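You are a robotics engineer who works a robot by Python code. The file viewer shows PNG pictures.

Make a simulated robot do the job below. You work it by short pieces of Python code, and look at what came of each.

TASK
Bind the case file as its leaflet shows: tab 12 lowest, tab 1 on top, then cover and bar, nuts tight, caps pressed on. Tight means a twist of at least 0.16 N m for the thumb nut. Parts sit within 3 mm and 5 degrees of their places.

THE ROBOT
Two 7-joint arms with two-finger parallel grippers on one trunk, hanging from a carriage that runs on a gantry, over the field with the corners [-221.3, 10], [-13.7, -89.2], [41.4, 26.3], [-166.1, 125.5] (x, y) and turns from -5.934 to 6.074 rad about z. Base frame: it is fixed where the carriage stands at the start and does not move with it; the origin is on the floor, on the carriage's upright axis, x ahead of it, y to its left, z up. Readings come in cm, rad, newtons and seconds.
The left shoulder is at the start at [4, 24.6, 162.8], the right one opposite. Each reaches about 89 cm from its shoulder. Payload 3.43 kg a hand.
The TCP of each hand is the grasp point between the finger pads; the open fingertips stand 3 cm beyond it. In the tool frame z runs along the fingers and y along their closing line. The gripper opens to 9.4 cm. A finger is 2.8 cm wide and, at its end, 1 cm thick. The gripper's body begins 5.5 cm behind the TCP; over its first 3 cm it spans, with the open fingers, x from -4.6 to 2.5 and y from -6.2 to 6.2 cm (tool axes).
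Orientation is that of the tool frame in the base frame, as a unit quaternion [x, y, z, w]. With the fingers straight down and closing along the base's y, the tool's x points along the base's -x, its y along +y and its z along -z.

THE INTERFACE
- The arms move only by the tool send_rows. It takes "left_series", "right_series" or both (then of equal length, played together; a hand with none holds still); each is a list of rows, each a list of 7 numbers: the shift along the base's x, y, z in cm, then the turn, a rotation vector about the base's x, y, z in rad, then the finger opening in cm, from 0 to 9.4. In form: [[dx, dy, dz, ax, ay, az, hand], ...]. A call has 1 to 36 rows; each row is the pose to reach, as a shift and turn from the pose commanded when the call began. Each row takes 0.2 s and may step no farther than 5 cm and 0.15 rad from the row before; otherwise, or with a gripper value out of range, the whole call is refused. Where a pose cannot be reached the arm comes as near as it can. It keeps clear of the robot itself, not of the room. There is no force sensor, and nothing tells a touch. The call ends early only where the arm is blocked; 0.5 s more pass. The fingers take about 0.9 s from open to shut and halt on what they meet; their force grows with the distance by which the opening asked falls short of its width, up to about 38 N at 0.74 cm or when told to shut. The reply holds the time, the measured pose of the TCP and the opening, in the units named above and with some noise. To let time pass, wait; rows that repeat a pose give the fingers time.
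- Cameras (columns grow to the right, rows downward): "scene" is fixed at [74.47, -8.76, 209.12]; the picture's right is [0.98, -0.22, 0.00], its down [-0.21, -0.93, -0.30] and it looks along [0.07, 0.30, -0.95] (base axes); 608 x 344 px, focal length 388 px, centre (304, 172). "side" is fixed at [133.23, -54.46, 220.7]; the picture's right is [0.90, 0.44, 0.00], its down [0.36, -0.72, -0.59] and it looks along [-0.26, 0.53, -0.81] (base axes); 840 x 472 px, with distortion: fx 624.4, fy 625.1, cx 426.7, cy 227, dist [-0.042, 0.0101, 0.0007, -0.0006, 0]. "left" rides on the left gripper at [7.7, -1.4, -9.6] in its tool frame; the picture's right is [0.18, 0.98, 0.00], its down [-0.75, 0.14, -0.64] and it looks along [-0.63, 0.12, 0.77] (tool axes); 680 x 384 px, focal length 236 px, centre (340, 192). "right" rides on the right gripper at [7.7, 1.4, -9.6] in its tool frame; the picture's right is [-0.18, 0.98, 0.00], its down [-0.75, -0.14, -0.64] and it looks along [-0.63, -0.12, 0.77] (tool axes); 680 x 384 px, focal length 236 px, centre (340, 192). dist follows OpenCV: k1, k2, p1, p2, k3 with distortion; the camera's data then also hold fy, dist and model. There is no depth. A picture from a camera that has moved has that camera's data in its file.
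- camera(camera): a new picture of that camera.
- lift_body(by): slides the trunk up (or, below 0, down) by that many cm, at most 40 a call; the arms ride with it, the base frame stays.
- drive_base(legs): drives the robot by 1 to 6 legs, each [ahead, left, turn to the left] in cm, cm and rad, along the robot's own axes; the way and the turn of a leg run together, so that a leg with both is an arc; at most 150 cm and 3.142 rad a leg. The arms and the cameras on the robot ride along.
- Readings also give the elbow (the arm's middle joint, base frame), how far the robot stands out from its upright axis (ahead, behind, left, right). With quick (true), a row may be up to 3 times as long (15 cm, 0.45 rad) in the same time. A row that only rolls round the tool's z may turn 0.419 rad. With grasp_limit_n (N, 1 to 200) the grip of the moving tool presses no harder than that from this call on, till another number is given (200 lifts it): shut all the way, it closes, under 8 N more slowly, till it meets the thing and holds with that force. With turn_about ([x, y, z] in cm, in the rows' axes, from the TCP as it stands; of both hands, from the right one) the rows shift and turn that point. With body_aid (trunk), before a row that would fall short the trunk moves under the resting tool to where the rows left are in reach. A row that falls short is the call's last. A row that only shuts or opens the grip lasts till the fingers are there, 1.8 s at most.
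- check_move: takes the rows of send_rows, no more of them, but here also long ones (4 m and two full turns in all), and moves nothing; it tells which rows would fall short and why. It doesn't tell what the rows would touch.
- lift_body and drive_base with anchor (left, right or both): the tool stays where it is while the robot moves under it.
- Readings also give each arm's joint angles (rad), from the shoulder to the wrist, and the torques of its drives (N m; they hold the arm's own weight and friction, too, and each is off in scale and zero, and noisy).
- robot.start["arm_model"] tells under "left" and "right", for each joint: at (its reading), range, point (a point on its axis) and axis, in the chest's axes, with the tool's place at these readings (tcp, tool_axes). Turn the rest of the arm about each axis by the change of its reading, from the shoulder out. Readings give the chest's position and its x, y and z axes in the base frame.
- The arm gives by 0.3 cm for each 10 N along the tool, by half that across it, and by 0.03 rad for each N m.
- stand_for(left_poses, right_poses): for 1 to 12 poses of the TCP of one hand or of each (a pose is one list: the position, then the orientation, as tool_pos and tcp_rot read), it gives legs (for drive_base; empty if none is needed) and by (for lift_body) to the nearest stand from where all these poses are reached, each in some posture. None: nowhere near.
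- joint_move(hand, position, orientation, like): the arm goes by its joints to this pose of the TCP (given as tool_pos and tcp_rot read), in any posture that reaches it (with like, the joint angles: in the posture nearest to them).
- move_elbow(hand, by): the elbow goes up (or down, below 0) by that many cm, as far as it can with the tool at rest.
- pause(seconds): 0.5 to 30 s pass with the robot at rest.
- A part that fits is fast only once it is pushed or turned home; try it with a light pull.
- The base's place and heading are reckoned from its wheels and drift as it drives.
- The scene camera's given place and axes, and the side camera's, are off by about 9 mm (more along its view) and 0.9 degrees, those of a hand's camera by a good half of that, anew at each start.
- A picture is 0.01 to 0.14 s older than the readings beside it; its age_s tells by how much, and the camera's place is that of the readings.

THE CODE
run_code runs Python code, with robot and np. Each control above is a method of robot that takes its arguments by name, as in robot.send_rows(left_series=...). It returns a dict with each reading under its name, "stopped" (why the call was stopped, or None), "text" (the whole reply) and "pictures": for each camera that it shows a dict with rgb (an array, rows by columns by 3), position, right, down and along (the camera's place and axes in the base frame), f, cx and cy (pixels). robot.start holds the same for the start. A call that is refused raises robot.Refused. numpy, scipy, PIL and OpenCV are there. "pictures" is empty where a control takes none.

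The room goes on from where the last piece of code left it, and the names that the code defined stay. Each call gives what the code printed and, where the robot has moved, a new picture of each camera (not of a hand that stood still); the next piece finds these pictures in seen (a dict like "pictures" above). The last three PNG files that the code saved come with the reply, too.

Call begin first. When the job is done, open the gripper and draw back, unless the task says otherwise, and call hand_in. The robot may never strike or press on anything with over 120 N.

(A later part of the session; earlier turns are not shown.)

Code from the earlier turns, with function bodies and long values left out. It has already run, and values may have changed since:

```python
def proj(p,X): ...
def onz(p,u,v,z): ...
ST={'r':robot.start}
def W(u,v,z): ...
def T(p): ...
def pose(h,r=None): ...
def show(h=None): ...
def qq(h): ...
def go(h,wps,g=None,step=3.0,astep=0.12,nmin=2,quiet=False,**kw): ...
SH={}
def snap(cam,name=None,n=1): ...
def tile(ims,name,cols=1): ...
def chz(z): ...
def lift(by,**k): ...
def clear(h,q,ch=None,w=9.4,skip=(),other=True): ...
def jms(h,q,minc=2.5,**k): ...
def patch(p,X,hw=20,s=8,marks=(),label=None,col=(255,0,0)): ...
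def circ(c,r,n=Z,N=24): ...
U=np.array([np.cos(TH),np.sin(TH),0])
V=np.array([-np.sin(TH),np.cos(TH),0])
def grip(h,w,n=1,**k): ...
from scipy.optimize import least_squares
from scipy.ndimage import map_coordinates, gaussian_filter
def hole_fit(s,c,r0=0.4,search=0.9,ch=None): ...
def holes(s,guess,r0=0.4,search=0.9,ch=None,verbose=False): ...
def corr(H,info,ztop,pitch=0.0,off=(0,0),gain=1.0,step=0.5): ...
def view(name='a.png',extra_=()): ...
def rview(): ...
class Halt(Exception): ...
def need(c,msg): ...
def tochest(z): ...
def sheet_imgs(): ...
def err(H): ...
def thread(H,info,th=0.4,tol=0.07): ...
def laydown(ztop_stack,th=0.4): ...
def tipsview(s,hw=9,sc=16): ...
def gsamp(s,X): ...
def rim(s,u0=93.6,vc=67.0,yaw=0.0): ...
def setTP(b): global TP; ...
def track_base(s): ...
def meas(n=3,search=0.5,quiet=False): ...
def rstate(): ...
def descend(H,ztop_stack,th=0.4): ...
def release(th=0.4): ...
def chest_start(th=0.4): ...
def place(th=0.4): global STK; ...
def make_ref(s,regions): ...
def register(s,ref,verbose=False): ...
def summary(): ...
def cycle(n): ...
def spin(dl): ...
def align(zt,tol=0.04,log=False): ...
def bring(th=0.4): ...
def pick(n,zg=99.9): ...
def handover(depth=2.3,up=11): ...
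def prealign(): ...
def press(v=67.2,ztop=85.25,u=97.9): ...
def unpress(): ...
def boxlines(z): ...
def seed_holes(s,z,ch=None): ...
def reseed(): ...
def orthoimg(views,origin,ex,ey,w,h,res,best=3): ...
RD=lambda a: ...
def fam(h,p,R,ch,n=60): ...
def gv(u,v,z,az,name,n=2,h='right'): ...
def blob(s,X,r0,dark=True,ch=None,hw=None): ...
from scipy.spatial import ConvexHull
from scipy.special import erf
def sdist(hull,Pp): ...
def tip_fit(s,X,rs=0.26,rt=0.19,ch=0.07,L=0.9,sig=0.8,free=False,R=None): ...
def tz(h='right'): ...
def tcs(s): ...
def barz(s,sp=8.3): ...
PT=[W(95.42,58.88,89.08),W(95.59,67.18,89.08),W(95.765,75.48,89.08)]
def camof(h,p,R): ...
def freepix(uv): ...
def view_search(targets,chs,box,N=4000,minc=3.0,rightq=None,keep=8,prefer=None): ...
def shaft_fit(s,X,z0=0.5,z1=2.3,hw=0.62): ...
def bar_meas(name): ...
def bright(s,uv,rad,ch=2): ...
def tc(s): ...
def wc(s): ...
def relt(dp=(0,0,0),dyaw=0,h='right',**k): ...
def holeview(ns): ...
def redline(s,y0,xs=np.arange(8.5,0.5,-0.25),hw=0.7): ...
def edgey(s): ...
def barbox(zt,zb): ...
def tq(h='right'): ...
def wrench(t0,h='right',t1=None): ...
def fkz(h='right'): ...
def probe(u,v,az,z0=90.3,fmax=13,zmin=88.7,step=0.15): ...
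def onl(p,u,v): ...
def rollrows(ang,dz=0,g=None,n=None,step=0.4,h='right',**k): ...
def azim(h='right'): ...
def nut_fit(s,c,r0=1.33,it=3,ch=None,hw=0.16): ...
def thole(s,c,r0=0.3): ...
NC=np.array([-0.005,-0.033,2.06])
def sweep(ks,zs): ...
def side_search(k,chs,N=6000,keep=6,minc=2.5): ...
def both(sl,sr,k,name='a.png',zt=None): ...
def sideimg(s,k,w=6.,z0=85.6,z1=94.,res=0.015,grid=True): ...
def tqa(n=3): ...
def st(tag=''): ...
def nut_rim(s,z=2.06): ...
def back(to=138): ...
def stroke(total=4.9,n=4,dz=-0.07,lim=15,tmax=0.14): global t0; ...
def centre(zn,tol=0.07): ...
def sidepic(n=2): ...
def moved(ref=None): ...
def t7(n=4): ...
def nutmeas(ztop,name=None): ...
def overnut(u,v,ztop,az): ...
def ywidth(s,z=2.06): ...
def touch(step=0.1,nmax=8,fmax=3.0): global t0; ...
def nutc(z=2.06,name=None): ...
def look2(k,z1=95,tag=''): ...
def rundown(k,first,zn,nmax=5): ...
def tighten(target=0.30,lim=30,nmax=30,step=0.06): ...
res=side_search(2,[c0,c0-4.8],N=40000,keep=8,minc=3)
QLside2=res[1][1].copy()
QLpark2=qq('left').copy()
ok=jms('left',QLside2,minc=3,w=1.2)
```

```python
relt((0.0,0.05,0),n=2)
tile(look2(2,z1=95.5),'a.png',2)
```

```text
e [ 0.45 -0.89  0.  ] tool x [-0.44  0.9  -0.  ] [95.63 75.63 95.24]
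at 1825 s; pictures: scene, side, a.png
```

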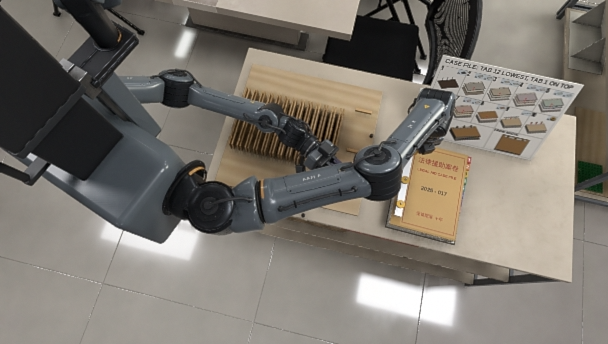

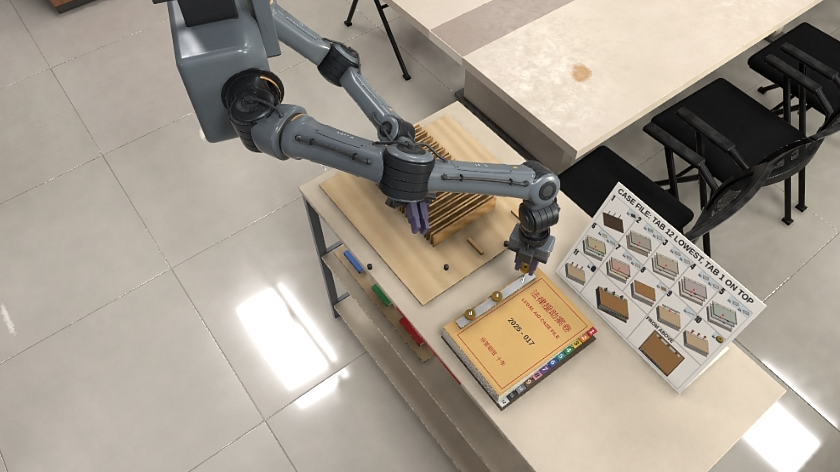

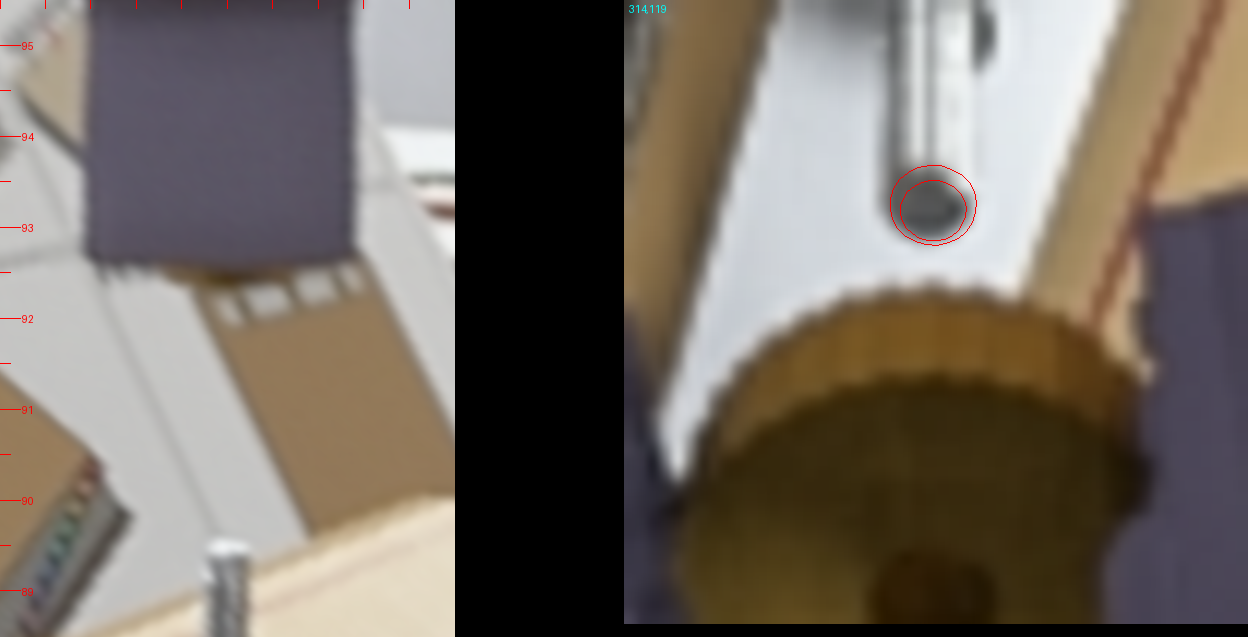

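```python
lift(-2.35); a=look2(2,z1=93)[0]
d,f=touch(step=0.17,nmax=6,fmax=3.5); need(f is None,'early contact')
d,f=touch(step=0.3,nmax=3,fmax=3.5); need(f is None,'early contact')
d,f=touch(step=0.12,nmax=10,fmax=3.5); print(d,f)
b=look2(2,z1=92)[0]
tile([a,b,patch(tc(SH['Nx']),np.array([0,0,2.5]),hw=38,s=8,marks=[circ(NC,.3),circ(NC,1.3)])],'a.png',3)
```

```text
e [ 0.45 -0.9   0.  ] tool x [-0.44  0.9  -0.  ] [95.6  75.67 92.99]
   0.17 z 92.66 92.78 F [-0.3 -0.5  0.7]
   0.34 z 92.76 92.57 F [-1.  -0.9  1.3]
   0.51 z 92.37 92.32 F [ 0.5 -0.1  0.2]
   0.68 z 92.28 92.32 F [-0.8 -0.8  1.1]
   0.85 z 92.06 92.06 F [ 1.1  0.5 -0.3]
   1.02 z 91.96 92.02 F [0.1 0.2 0.1]
   0.3 z 91.61 91.65 F [-1.  -0.8  0.9]
   0.6 z 91.34 91.25 F [ 0.5 -0.2  0.5]
   0.9 z 90.92 91.07 F [-0.8 -1.1  1.2]
   0.12 z 90.77 90.86 F [ 0.6 -0.1  0.2]
   0.24 z 90.81 90.85 F [-1.1 -1.3  0.6]
   0.36 z 90.56 90.67 F [ 0.  -0.  -0.1]
   0.48 z 90.51 90.52 F [ 0.5 -0.3  0.3]
   0.6 z 90.37 90.36 F [-0.1 -0.9 -2.4]
   0.72 z 90.39 90.38 F [0.3 0.1 0.3]
   0.84 z 90.36 90.29 F [ 0.1 -0.1  2.1]
   0.96 z 90.36 90.25 F [-2.5 -3.1  6.4]
0.96 6.419523117312497
e [ 0.45 -0.9   0.  ] tool x [-0.44  0.9  -0.  ] [95.62 75.78 90.36]
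at 1843 s; pictures: scene, right, left, side, a.png
```

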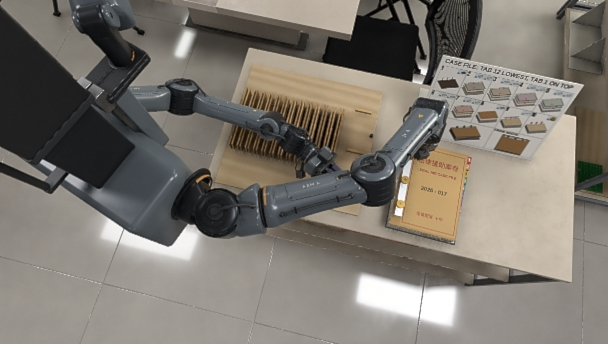

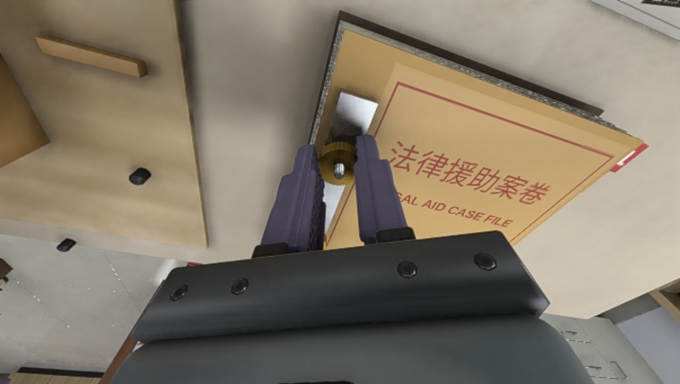

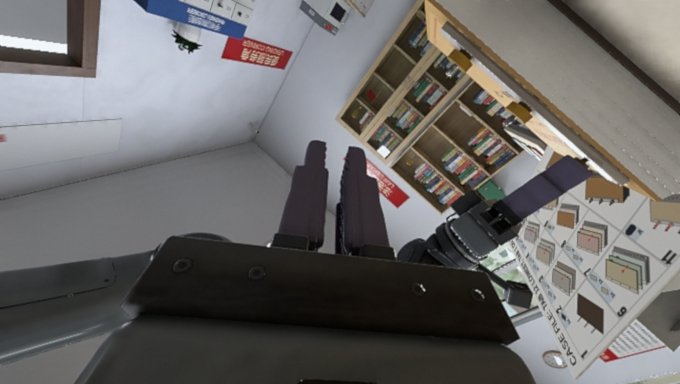

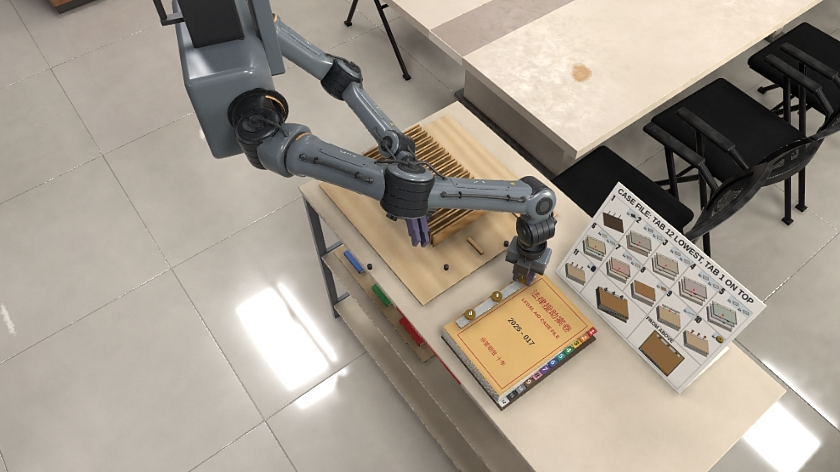

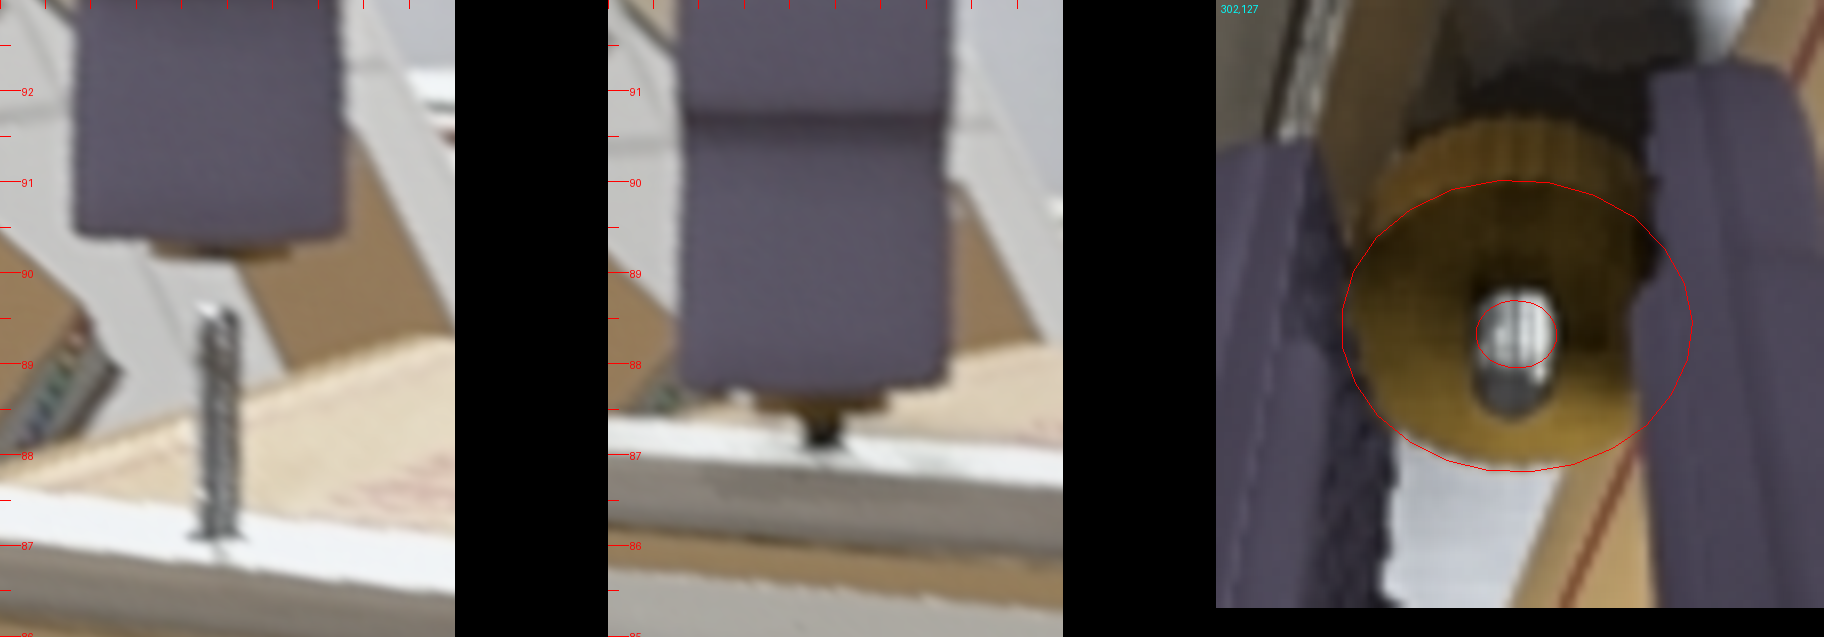

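```python
SREF=sidepic(3)
tight=rundown(2,np.radians(256),90.36-2.06,nmax=4); print(tight)
tile([look2(2,z1=92)[0],patch(tc(SH['Nx']),np.array([0,0,2.5]),hw=38,s=8,marks=[circ(NC,.3),circ(NC,1.3)])],'a.png',2)
```

```text
0 az 31 p [95.78 75.59 90.2 ] fkz 90.23 F [1.6 1.2 5. ] t7 0.02 q7 -0.89 w 2.36 ch 124.07
1 az -54 p [95.66 75.7  90.34] fkz 90.21 F [ 0.7 -0.9  6.9] t7 0.03 q7 0.62 w 2.36 ch 123.97
2 az -140 p [95.73 75.5  90.11] fkz 90.18 F [ 2.  -1.1  5.5] t7 0.06 q7 2.12 w 2.36 ch 124.1
stroke 0 turns so far 0.71 dz -0.17 [[0.0, 0.0, 0.99], [0.0, 0.0, 0.99], [0.0, 0.0, 0.98]]
  centre [ 0.04 -0.02] 1.277 [95.73 75.7  90.11]
shut az 138 p [95.71 75.66 90.11] fkz 89.97 F [-1.9 -0.8  1.5] t7 -0.06 q7 -2.59 w 2.45 ch 124.03
0 az 68 p [95.85 75.65 89.95] fkz 89.97 F [1.6 0.5 1.3] t7 0.05 q7 -1.48 w 2.37 ch 124.03
1 az -3 p [95.67 75.71 90.04] fkz 90.0 F [0.5 0.6 1.7] t7 0.04 q7 -0.28 w 2.37 ch 124.18
2 az -72 p [95.68 75.7  89.82] fkz 89.94 F [ 5.4  5.1 -4.5] t7 0.04 q7 0.93 w 2.37 ch 124.28
3 az -143 p [95.89 75.73 89.93] fkz 90.08 F [ 8.8  6.4 -3.9] t7 0.02 q7 2.14 w 2.37 ch 124.66
stroke 1 turns so far 1.49 dz -0.29 [[0.0, 0.0, 0.99], [0.0, 0.0, 0.99], [0.03, 0.04, 0.98]]
  centre [ 0.24 -0.02] 1.261 [95.88 75.58 89.93]
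  centre [-0.06 -0.  ] 1.279 [95.61 75.74 90.05]
shut az 138 p [95.59 75.71 90.04] fkz 90.02 F [-0.2 -0.   0.4] t7 -0.02 q7 -2.6 w 2.49 ch 124.21
0 az 68 p [95.78 75.77 89.92] fkz 90.05 F [ 6.5  5.  -2.4] t7 0.02 q7 -1.49 w 2.49 ch 124.21
1 az -2 p [95.71 75.5  89.95] fkz 90.0 F [ 2.5  0.7 -0.6] t7 0.04 q7 -0.28 w 2.33 ch 123.71
2 az -73 p [95.69 75.48 89.93] fkz 89.87 F [ 5.1  0.5 -0.4] t7 0.05 q7 0.95 w 2.33 ch 124.23
3 az -143 p [95.67 75.5  89.91] fkz 89.91 F [ 2.9 -1.7  1.8] t7 0.05 q7 2.15 w 2.33 ch 124.21
stroke 2 turns so far 2.27 dz -0.37 [[0.0, 0.0, 0.99], [-0.04, 0.04, 0.99], [0.0, 0.0, 0.99]]
  centre [0.2  0.12] 1.246 [95.5  75.55 89.73]
  centre [-0.04  0.01] 1.268 [95.54 75.79 89.82]
shut az 138 p [95.53 75.77 89.83] fkz 89.96 F [-0.2 -0.1  0.1] t7 0.0 q7 -2.59 w 2.48 ch 124.23
0 az 67 p [95.79 75.82 89.75] fkz 89.87 F [ 7.6  5.9 -3.7] t7 0.06 q7 -1.49 w 2.34 ch 124.14
1 az -3 p [95.89 75.47 89.85] fkz 89.83 F [6.9 0.6 0.9] t7 0.03 q7 -0.28 w 2.34 ch 124.18
2 az -73 p [95.86 75.35 89.76] fkz 89.79 F [ 1.8 -5.8  4. ] t7 0.01 q7 0.96 w 2.34 ch 124.28
3 az -143 p [95.31 75.4  89.75] fkz 89.83 F [-1.8 -5.3  5.3] t7 0.03 q7 2.17 w 2.34 ch 124.03
stroke 3 turns so far 3.05 dz -0.55 [[-0.03, 0.03, 0.98], [-0.07, 0.0, 0.97], [0.0, 0.0, 0.99]]
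  centre [-0.14 -0.11] 1.283 [95.55 75.78 89.91]
  centre [ 0.04 -0.04] 1.269 [95.65 75.77 89.67]
shut az 138 p [95.5  75.63 89.67] fkz 89.72 F [-1.8 -1.  -1.1] t7 -0.01 q7 -2.6 w 2.46 ch 124.19
0 az 68 p [95.57 75.71 89.59] fkz 89.71 F [ 5.2  2.8 -4.5] t7 0.06 q7 -1.48 w 2.34 ch 124.63
1 az -2 p [95.63 75.57 89.66] fkz 89.74 F [ 5.1  2.4 -2.3] t7 0.03 q7 -0.29 w 2.34 ch 124.6
2 az -73 p [95.68 75.38 89.72] fkz 89.76 F [ 0.5 -3.9  3. ] t7 -0.03 q7 0.95 w 2.34 ch 124.6
3 az -143 p [95.47 75.49 89.61] fkz 89.6 F [ 0.9 -3.4  2.6] t7 0.07 q7 2.16 w 2.34 ch 124.36
False
e [ 0.45 -0.89  0.  ] tool x [-0.8  -0.6   0.01] [95.47 75.49 89.61]
at 1901 s; pictures: scene, right, side, a.png
```

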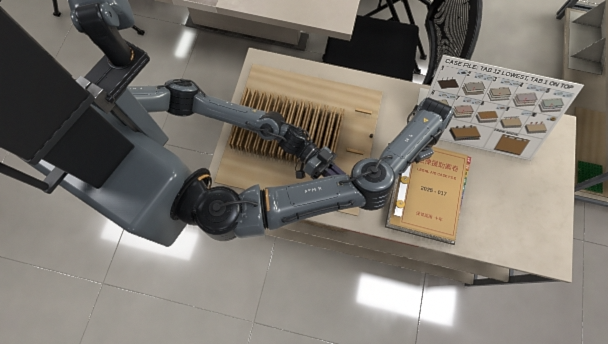

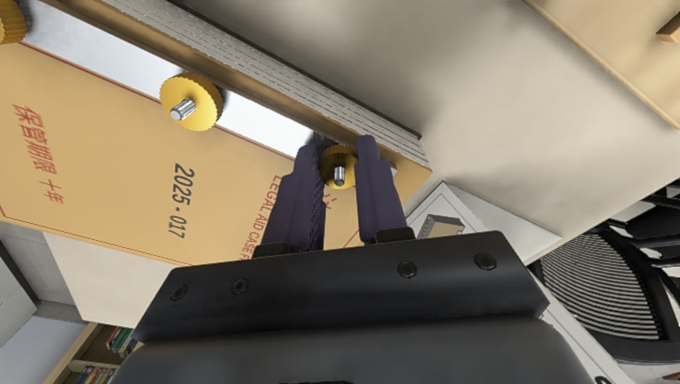

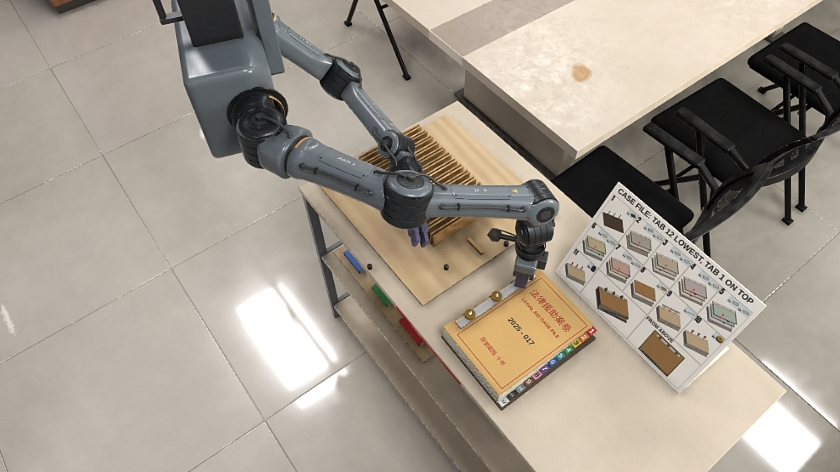

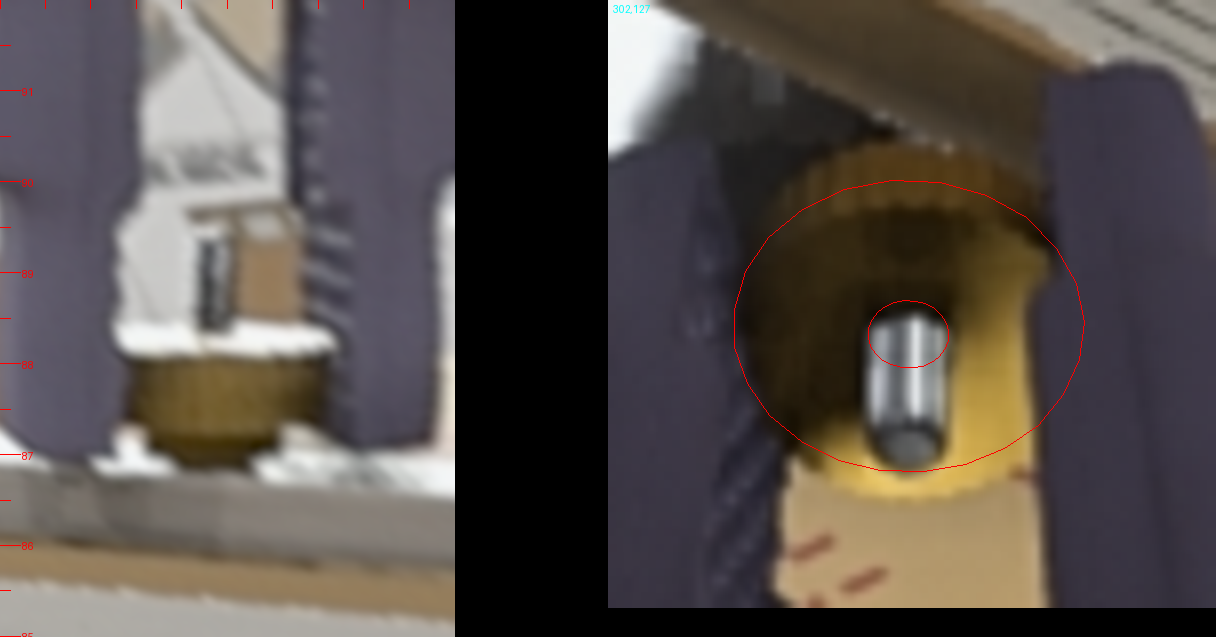

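```python
grip('right',3.7); lift(0.27); back(); centre(87.82,tol=0.1)
grip('right',0,grasp_limit_n=30)
for i in range(24):
    rollrows(-0.15,n=1); m=tq()[6]; print(i,round(azim()),m,ST['r']['right_width'])
    if m>0.1: break
if m<0.3: m=tighten()
print(m,t7(3))
tile([look2(2,z1=92)[0],patch(tc(SH['Nx']),np.array([0,0,2.5]),hw=38,s=8,marks=[circ(NC,.3),circ(NC,1.3)])],'a.png',2)
```

```text
centre [-0.07 -0.1 ] 1.283 [95.53 75.74 90.01]
  centre [-0.    0.05] 1.28 [95.46 75.63 89.94]
0 130 0.04 2.41
1 121 0.04 2.41
2 112 0.03 2.41
3 104 0.04 2.41
4 95 0.04 2.41
5 87 0.03 2.41
6 78 -0.01 2.41
7 70 0.04 2.41
8 61 0.03 2.4
9 52 0.03 2.4
10 44 0.07 2.4
11 35 0.04 2.33
12 27 0.13 2.34
shut (0.085, [0.1, 0.07]) 2.33
0 23.2 0.13 2.33 [[-0.03, 0.03, 0.97], [-0.14, 0.08, 0.97], [-0.07, -0.0, 0.98]]
1 19.9 0.18 2.33 
2 16.7 0.2 2.33 
3 13.0 0.25 2.33 [[-0.07, 0.06, 0.97], [-0.14, 0.08, 0.97], [-0.07, -0.0, 0.98]]
4 9.9 0.22 2.33 [[-0.07, 0.06, 0.97], [-0.14, 0.08, 0.97], [-0.07, -0.0, 0.98]]
5 6.5 0.29 2.34 [[-0.07, 0.06, 0.97], [-0.14, 0.08, 0.97], [-0.07, -0.0, 0.98]]
6 3.0 0.28 2.37 [[-0.07, 0.06, 0.97], [-0.14, 0.08, 0.97], [-0.07, -0.0, 0.98]]
7 -0.2 0.31 2.41 [[-0.07, 0.06, 0.97], [-0.14, 0.08, 0.97], [-0.07, -0.0, 0.98]]
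0.31 (0.287, [0.29, 0.3, 0.27])
e [ 0.45 -0.9   0.  ] tool x [ 1. -0.  0.] [95.36 75.62 89.84]
at 1931 s; pictures: scene, right, side, a.png
```

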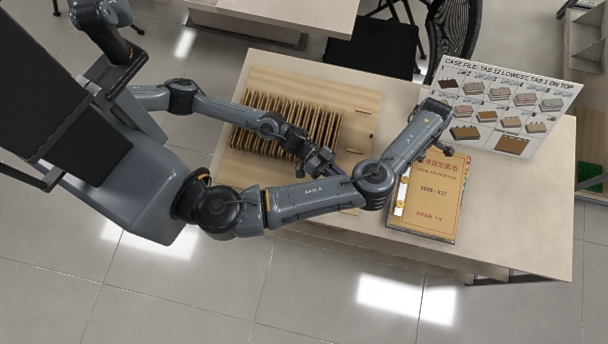

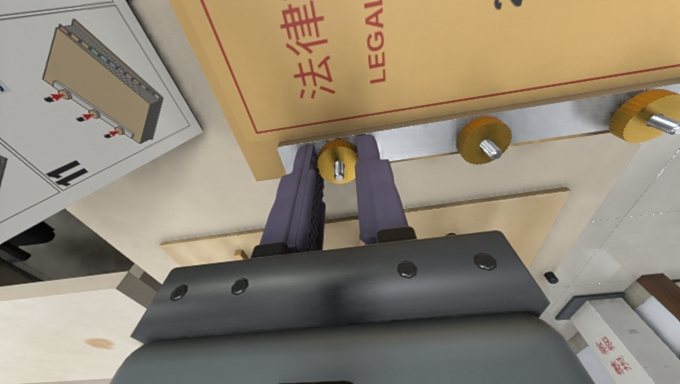

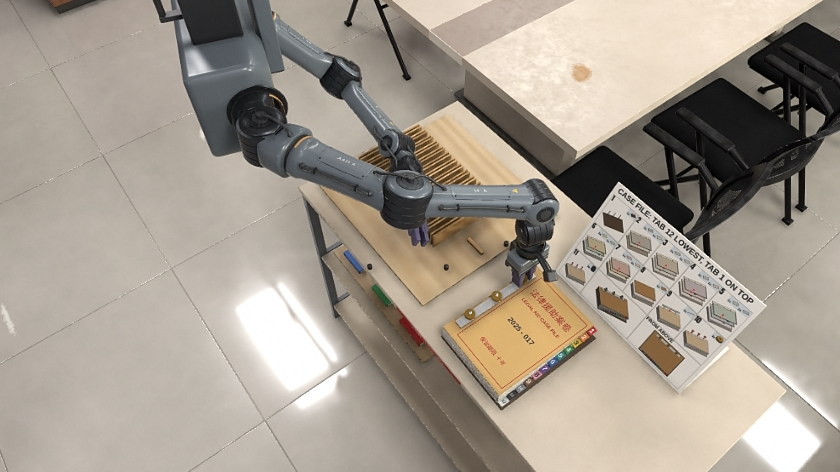

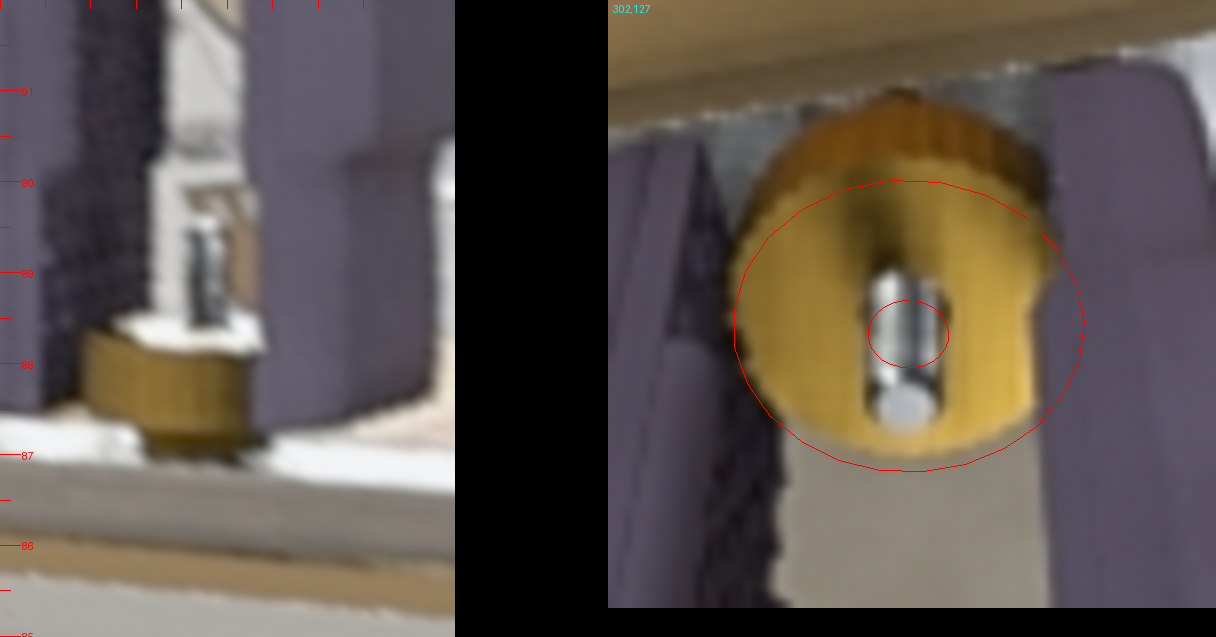

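```python
def retest(k,az=60):
    r=go('right',(np.r_[PT[k][:2],94.0]+(-0.2*U+0.1*V),RD(az)),g=4.0,step=2.5,astep=.14); need(ST['ok'],'m')
    sr=centre(87.8,tol=0.15); lift(89.9-tz()); sr=centre(87.8,tol=0.1)
    m=tighten(target=0.29,nmax=24); print('post',k,m); grip('right',3.8); lift(4.1); return sr
grip('right',3.8); lift(4.1)
s1=retest(1); s0=retest(0)
tile([patch(tc(x),np.array([0,0,2.5]),hw=38,s=8,marks=[circ(NC,.3),circ(NC,1.3)]) for x in (s1,s0)],'a.png',2)
```

```text
centre [0.4  0.05] 1.287 [95.32 67.03 93.98]
  centre [ 0.16 -0.03] 1.301 [95.37 67.29 94.06]
  centre [-0.08 -0.02] 1.315 [95.59 67.44 94.2 ]
  centre [-0.08 -0.04] 1.347 [95.48 67.53 89.92]
shut (-0.015, [-0.02, -0.01]) 2.44
0 57.3 0.07 2.42 [[-0.07, 0.06, 0.97], [-0.14, 0.08, 0.97], [-0.11, 0.03, 0.98]]
1 53.4 0.01 2.39 
2 49.7 -0.02 2.34 
3 46.8 0.14 2.32 
4 43.8 0.35 2.31 [[-0.07, 0.06, 0.97], [-0.14, 0.08, 0.97], [-0.11, 0.03, 0.98]]
post 1 0.35333333333333333
  centre [ 0.13 -0.05] 1.317 [95.23 59.07 94.03]
  centre [0.24 0.03] 1.316 [95.11 58.94 89.86]
  centre [0.07 0.02] 1.322 [95.24 59.09 89.91]
shut (0.0, [0.0, 0.0]) 2.48
0 57.0 0.24 2.49 [[-0.07, 0.06, 0.97], [-0.14, 0.08, 0.97], [-0.04, 0.03, 0.97]]
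1 53.3 0.17 2.49 
2 49.7 0.14 2.48 
3 46.2 0.1 2.45 
4 42.9 0.05 2.44 
5 39.5 0.01 2.42 [[-0.07, 0.06, 0.97], [-0.14, 0.08, 0.97], [-0.04, 0.03, 0.97]]
6 35.7 -0.05 2.35 
7 32.4 0.18 2.33 
8 29.7 0.39 2.34 [[-0.07, 0.06, 0.97], [-0.14, 0.08, 0.97], [-0.04, 0.03, 0.97]]
post 0 0.3933333333333333
at 1973 s; pictures: scene, right, left, side, a.png
```

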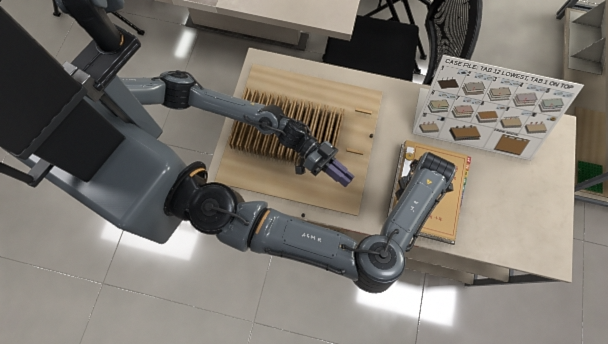

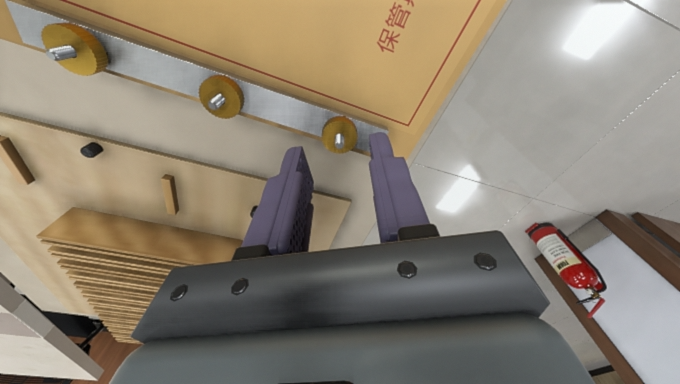

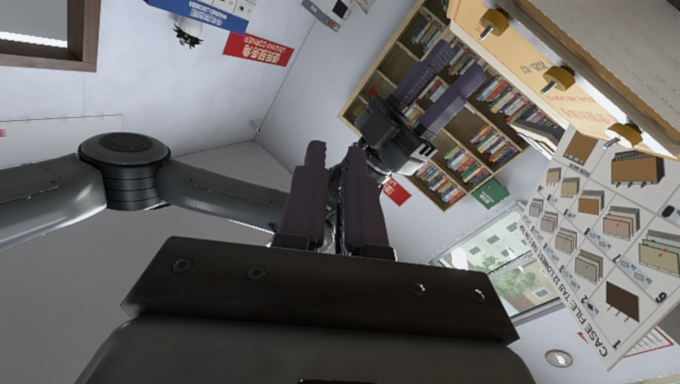

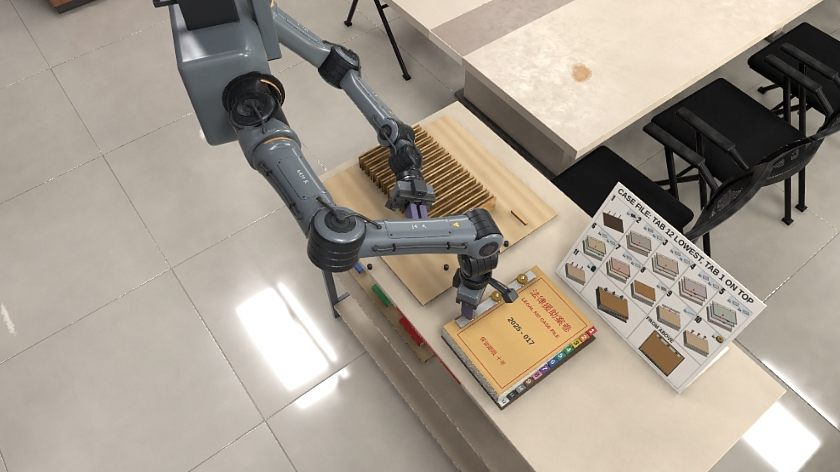

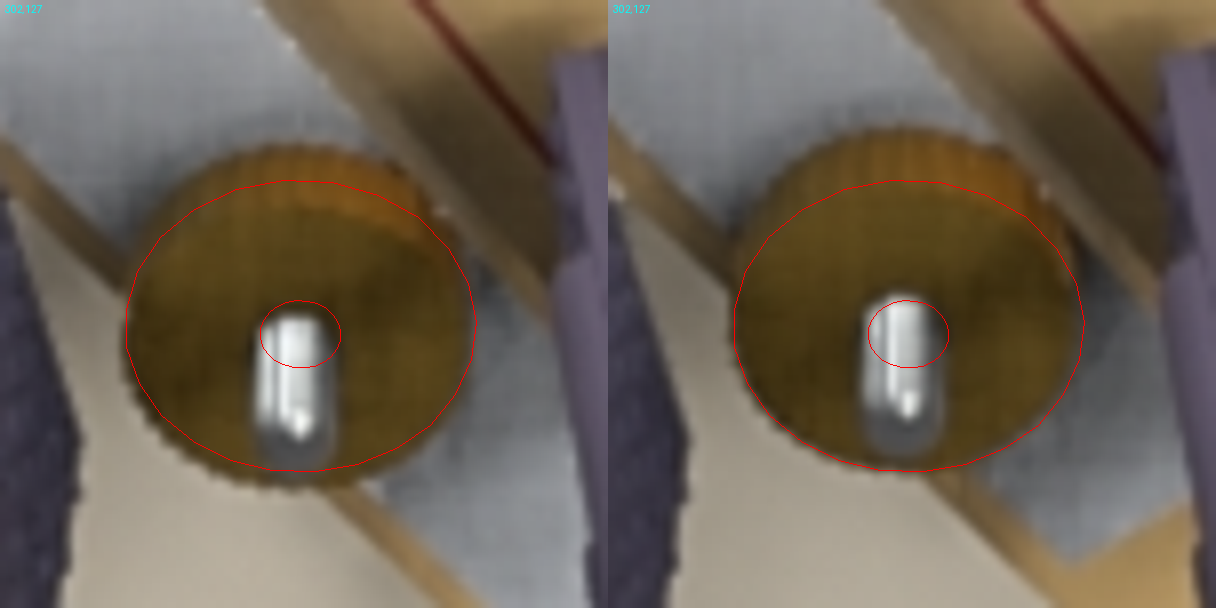

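```python
s2=retest(2)
lift(2.0)
ok=jms('left',QLpark2,minc=3,w=1.2); need(ok,'left')
for i,(u,v,z,az) in enumerate([(83,81,92,0),(83,81,92,-90),(79,65,92,-90),(79,65,92,0)]):
    r=go('right',(W(u,v,z+3),RD(az)),step=2.5,astep=.14); need(ST['ok'],'m')
    s=gv(u,v,z,az,f'C{i}',3)
CP=[W(83,83,82),W(79,65.2,82),W(66.7,49.6,81.2)]
tile([patch(SH[f'C{i}'],CP[i//2],hw=25,s=8,marks=[CP[i//2]]) for i in range(4)],'a.png',4); show('right')
```

```text
centre [0.18 0.02] 1.29 [95.57 75.64 93.77]
  centre [0.01 0.01] 1.279 [95.66 75.7  93.8 ]
  centre [ 0.14 -0.02] 1.392 [95.7  75.76 89.97]
  centre [0.06 0.04] 1.425 [95.73 75.84 90.02]
shut (0.0, [0.0, 0.0]) 2.4
0 56.6 -0.04 2.33 [[-0.07, 0.06, 0.97], [-0.14, 0.08, 0.97], [-0.11, 0.03, 0.98]]
1 53.6 0.22 2.31 [[-0.07, 0.06, 0.97], [-0.14, 0.08, 0.97], [-0.11, 0.03, 0.98]]
2 50.3 0.37 2.36 [[-0.07, 0.06, 0.97], [-0.14, 0.08, 0.97], [-0.11, 0.03, 0.98]]
post 2 0.37333333333333335
right p [78.997 64.78  91.78 ] z [ 0.006  0.008 -1.   ] y [ 0.002 -1.    -0.008] w 3.86 q [1.484, 1.283, -1.868, 1.864, -1.206, -0.138, 0.23] elb [ 84.312  38.586 128.63 ]
chest z 130.86 t 2006.9
at 2007 s; pictures: scene, right, left, side, a.png
```

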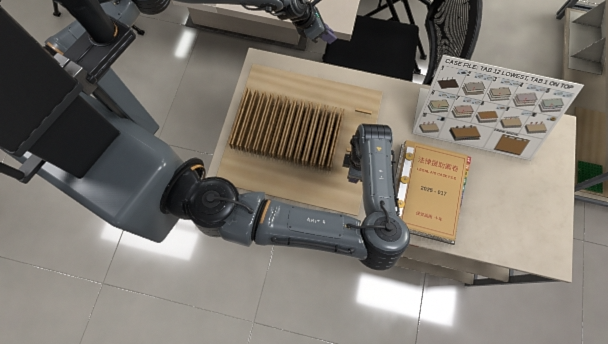

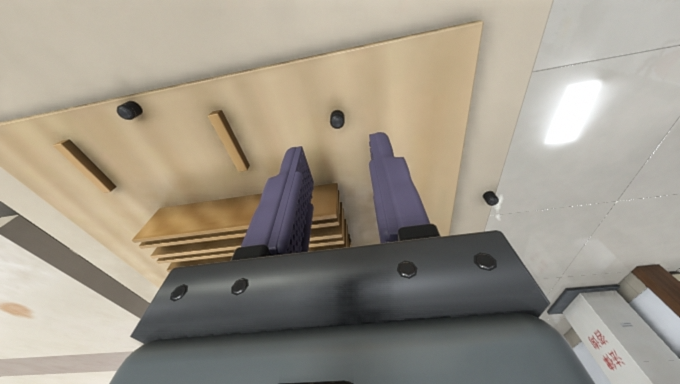

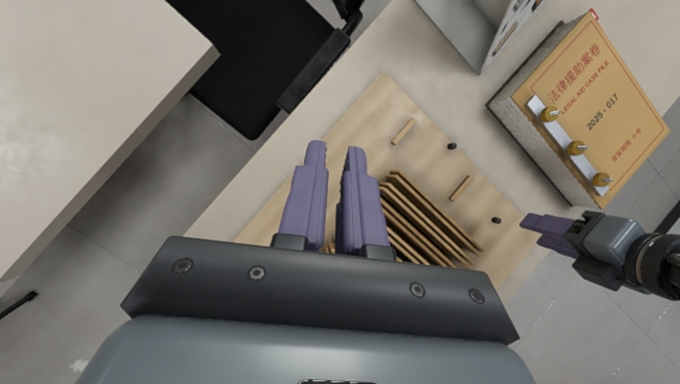

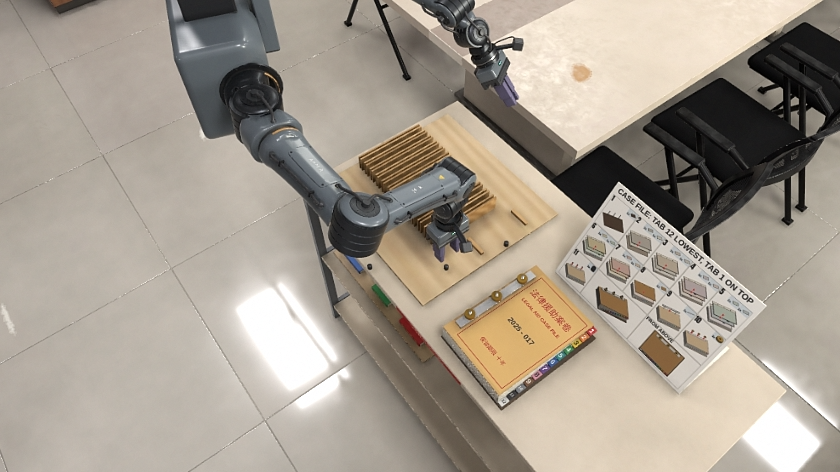

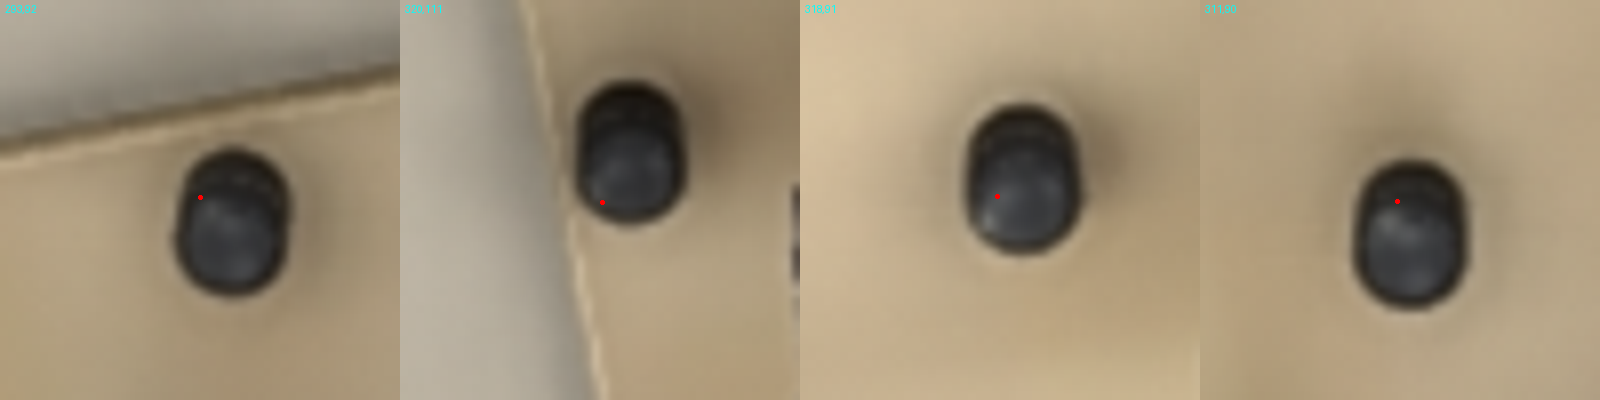

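```python
def cap_pts(b,r,H,up):
    prof=[(r,0),(r,H-0.22),(r*0.85,H-0.08),(r*0.5,H)]
    an=np.linspace(0,2*np.pi,32,endpoint=False); D=np.c_[np.cos(an),np.sin(an),0*an]
    return np.vstack([b+a*D+np.array([0,0,up*z]) for a,z in prof])
def cap_fit(s,b,r=0.65,H=1.6,up=1,free=False):
    """cap outline; b = base centre (its z stays). up=-1 for tool frame pictures"""
    b=np.array(b,float); g=s['rgb'].astype(float).mean(2)
    c0=proj(s,b+[0,0,up*H/2]); sc=s['f']/((b-s['position'])@s['along']); k=int(1.6*sc)
    sub=g[max(int(c0[1])-k,0):int(c0[1])+k,int(c0[0])-k:int(c0[0])+k]; j,i=np.unravel_index(gaussian_filter(sub,0.4*sc).argmin(),sub.shape)
    if ST.get('capsearch',True):
        m=onz(s,int(c0[0])-k+i+.5,max(int(c0[1])-k,0)+j+.5,b[2]+up*H*0.4); b[:2]=m[:2]
    for it in range(2):
        P0=proj(s,cap_pts(b,r,H,up)); hull=ConvexHull(P0); lo=P0.min(0).astype(int)-5; hi=P0.max(0).astype(int)+6
        ys,xs=np.mgrid[max(lo[1],0):hi[1],lo[0]:hi[0]]; Pp=np.c_[xs.ravel()+.5,ys.ravel()+.5]; keep=np.abs(sdist(hull,Pp))<(3.5 if it==0 else 2.5); Pp=Pp[keep]; v=g[ys.ravel()[keep],xs.ravel()[keep]]
        def model(z):
            rr,HH=(z[2],z[3]) if free else (r,H)
            m=0.5*(1-erf(sdist(ConvexHull(proj(s,cap_pts(np.r_[z[:2],b[2]],rr,HH,up))),Pp)/(np.sqrt(2)*0.7)))
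            d=Pp-Pp.mean(0); A=np.c_[m,1-m,(1-m)*d[:,0],(1-m)*d[:,1],m*d[:,1]]; return A@np.linalg.lstsq(A,v,rcond=None)[0]-v
        o=least_squares(model,np.r_[b[:2],r,H] if free else b[:2],loss='soft_l1',f_scale=6,diff_step=None)
        b[:2]=o.x[:2]
        if free: r,H=o.x[2:]
    return b,r,H,np.sqrt((model(o.x)**2).mean())
for i in range(4):
    b=CP[i//2].copy(); b[2]=80.85; b,r_,H,e=cap_fit(SH[f'C{i}'],b,free=True); print(i,T(b).round(2),round(r_,3),round(H,2),round(e,1))
for n,g in [('G4',None),('NC4',(66.7,49.6,80.05)),('C3',(66.7,49.6,80.05)),('B5',(82.7,82.7,80.85)),('N1',(82.7,82.7,80.85)),('G15',(78.7,65,80.85)),('G17',(78.7,65,80.85))]:
    if g is None: continue
    try: b,r_,H,e=cap_fit(SH[n],W(*g),free=True); print(n,T(b).round(2),round(r_,3),round(H,2),round(e,1))
    except Exception as e: print(n,e)
```

```text
0 [82.41 82.81 80.85] 0.621 1.35 5.3
1 [82.63 82.8  80.85] 0.65 1.16 9.1
2 [78.73 65.36 80.85] 0.649 1.14 10.5
3 [78.38 65.18 80.85] 0.624 1.36 6.4
NC4 [68.58 48.48 80.05] 1.411 14.46 17.0
C3 [65.54 49.47 80.05] 0.624 1.32 11.3
B5 [82.63 82.62 80.85] 0.634 1.38 14.8
N1 [82.38 82.66 80.85] 0.611 1.41 8.9
G15 [78.7  65.17 80.85] 0.627 1.39 8.3
G17 [78.77 65.34 80.85] 0.628 1.39 8.1
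at 2007 s; pictures: none, as the robot has not moved
```

```python
CR_,CH_=0.625,1.38
def capc(zb,name=None,search=True):
    s=snap('right',name,3); ST['capsearch']=search; b,_,_,e=cap_fit(tc(s),(0,-0.03,zb),CR_,CH_,up=-1); ST['capsearch']=True
    print('  cap',b.round(3),round(e,1),T(pose('right')[0]).round(2)); return s,b
def capov(s,b): 
    P0=cap_pts(b,CR_,CH_,-1); t=tc(s); uv=proj(t,P0); h=ConvexHull(uv).vertices
    return patch(t,b-[0,0,.7],hw=30,s=8,marks=[P0[np.r_[h,h[0]]],circ(np.r_[NC[:2],b[2]],CR_)])
def overcap(u,v,zs,az):
    r=go('right',[(W(u,v,max(tz(),92)),RD(az)),(W(u,v,zs+8),RD(az))],g=3.2,step=2.5,astep=.14); need(ST['ok'],'m')
    s0,b0=capc(tz()-zs); e=b0[:2]-NC[:2]; need(np.linalg.norm(e)<1.2,'cap far'); relt((*e,0),n=2)
    lift(zs+5.2-tz())
    for it in range(3):
        s1,b1=capc(tz()-zs); e=b1[:2]-NC[:2]
        if abs(e[0])<0.1 and abs(e[1])<0.1: break
        relt((*(0.7*e),0),n=2)
    need(np.linalg.norm(e)<0.3,'not centred')
    lift(zs+3.5-tz()); d,f=touch(nmax=10,fmax=3.0); need(f is not None,'no touch'); lift(f*0.04+0.37)
    for it in range(4):
        s2,b2=capc(3.35,search=False); e=b2[:2]-NC[:2]
        if abs(e[0])<0.07 and abs(e[1])<0.07: break
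        relt((*(0.6*e),0),n=2)
    tile([capov(s0,b0),capov(s1,b1),capov(s2,b2)],'a.png',3)
overcap(78.55,65.25,80.85,0); show('right')
```

```text
cap [-0.014  0.089  8.17 ] 6.1 [78.67 65.3  89.02]
  cap [ 0.084 -0.021  5.15 ] 5.5 [78.52 65.29 85.97]
   0.1 z 84.21 84.15 F [ 0.1 -1.4  2. ]
   0.2 z 84.19 84.24 F [-0.1 -1.4  1.8]
   0.3 z 83.97 83.99 F [ 0.2 -0.9  1.4]
   0.4 z 83.87 83.94 F [ 0.  -1.2  1.8]
   0.5 z 83.9 83.81 F [-0.1 -1.7  2.3]
   0.6 z 83.87 83.75 F [0.3 0.1 2.8]
   0.7 z 83.87 83.79 F [-0.4 -2.   6.4]
  cap [ 0.157 -0.024  3.35 ] 5.9 [78.51 65.18 84.25]
  cap [-0.055  0.013  3.35 ] 6.0 [78.72 65.19 84.22]
right p [78.723 65.192 84.22 ] z [ 0.    -0.002 -1.   ] y [ 0.006 -1.     0.002] w 3.24 q [1.415, 1.234, -1.873, 1.801, -1.145, -0.148, 0.213] elb [ 83.965  40.149 123.09 ]
chest z 126.08 t 2019.4
at 2019 s; pictures: scene, right, left, side, a.png
```

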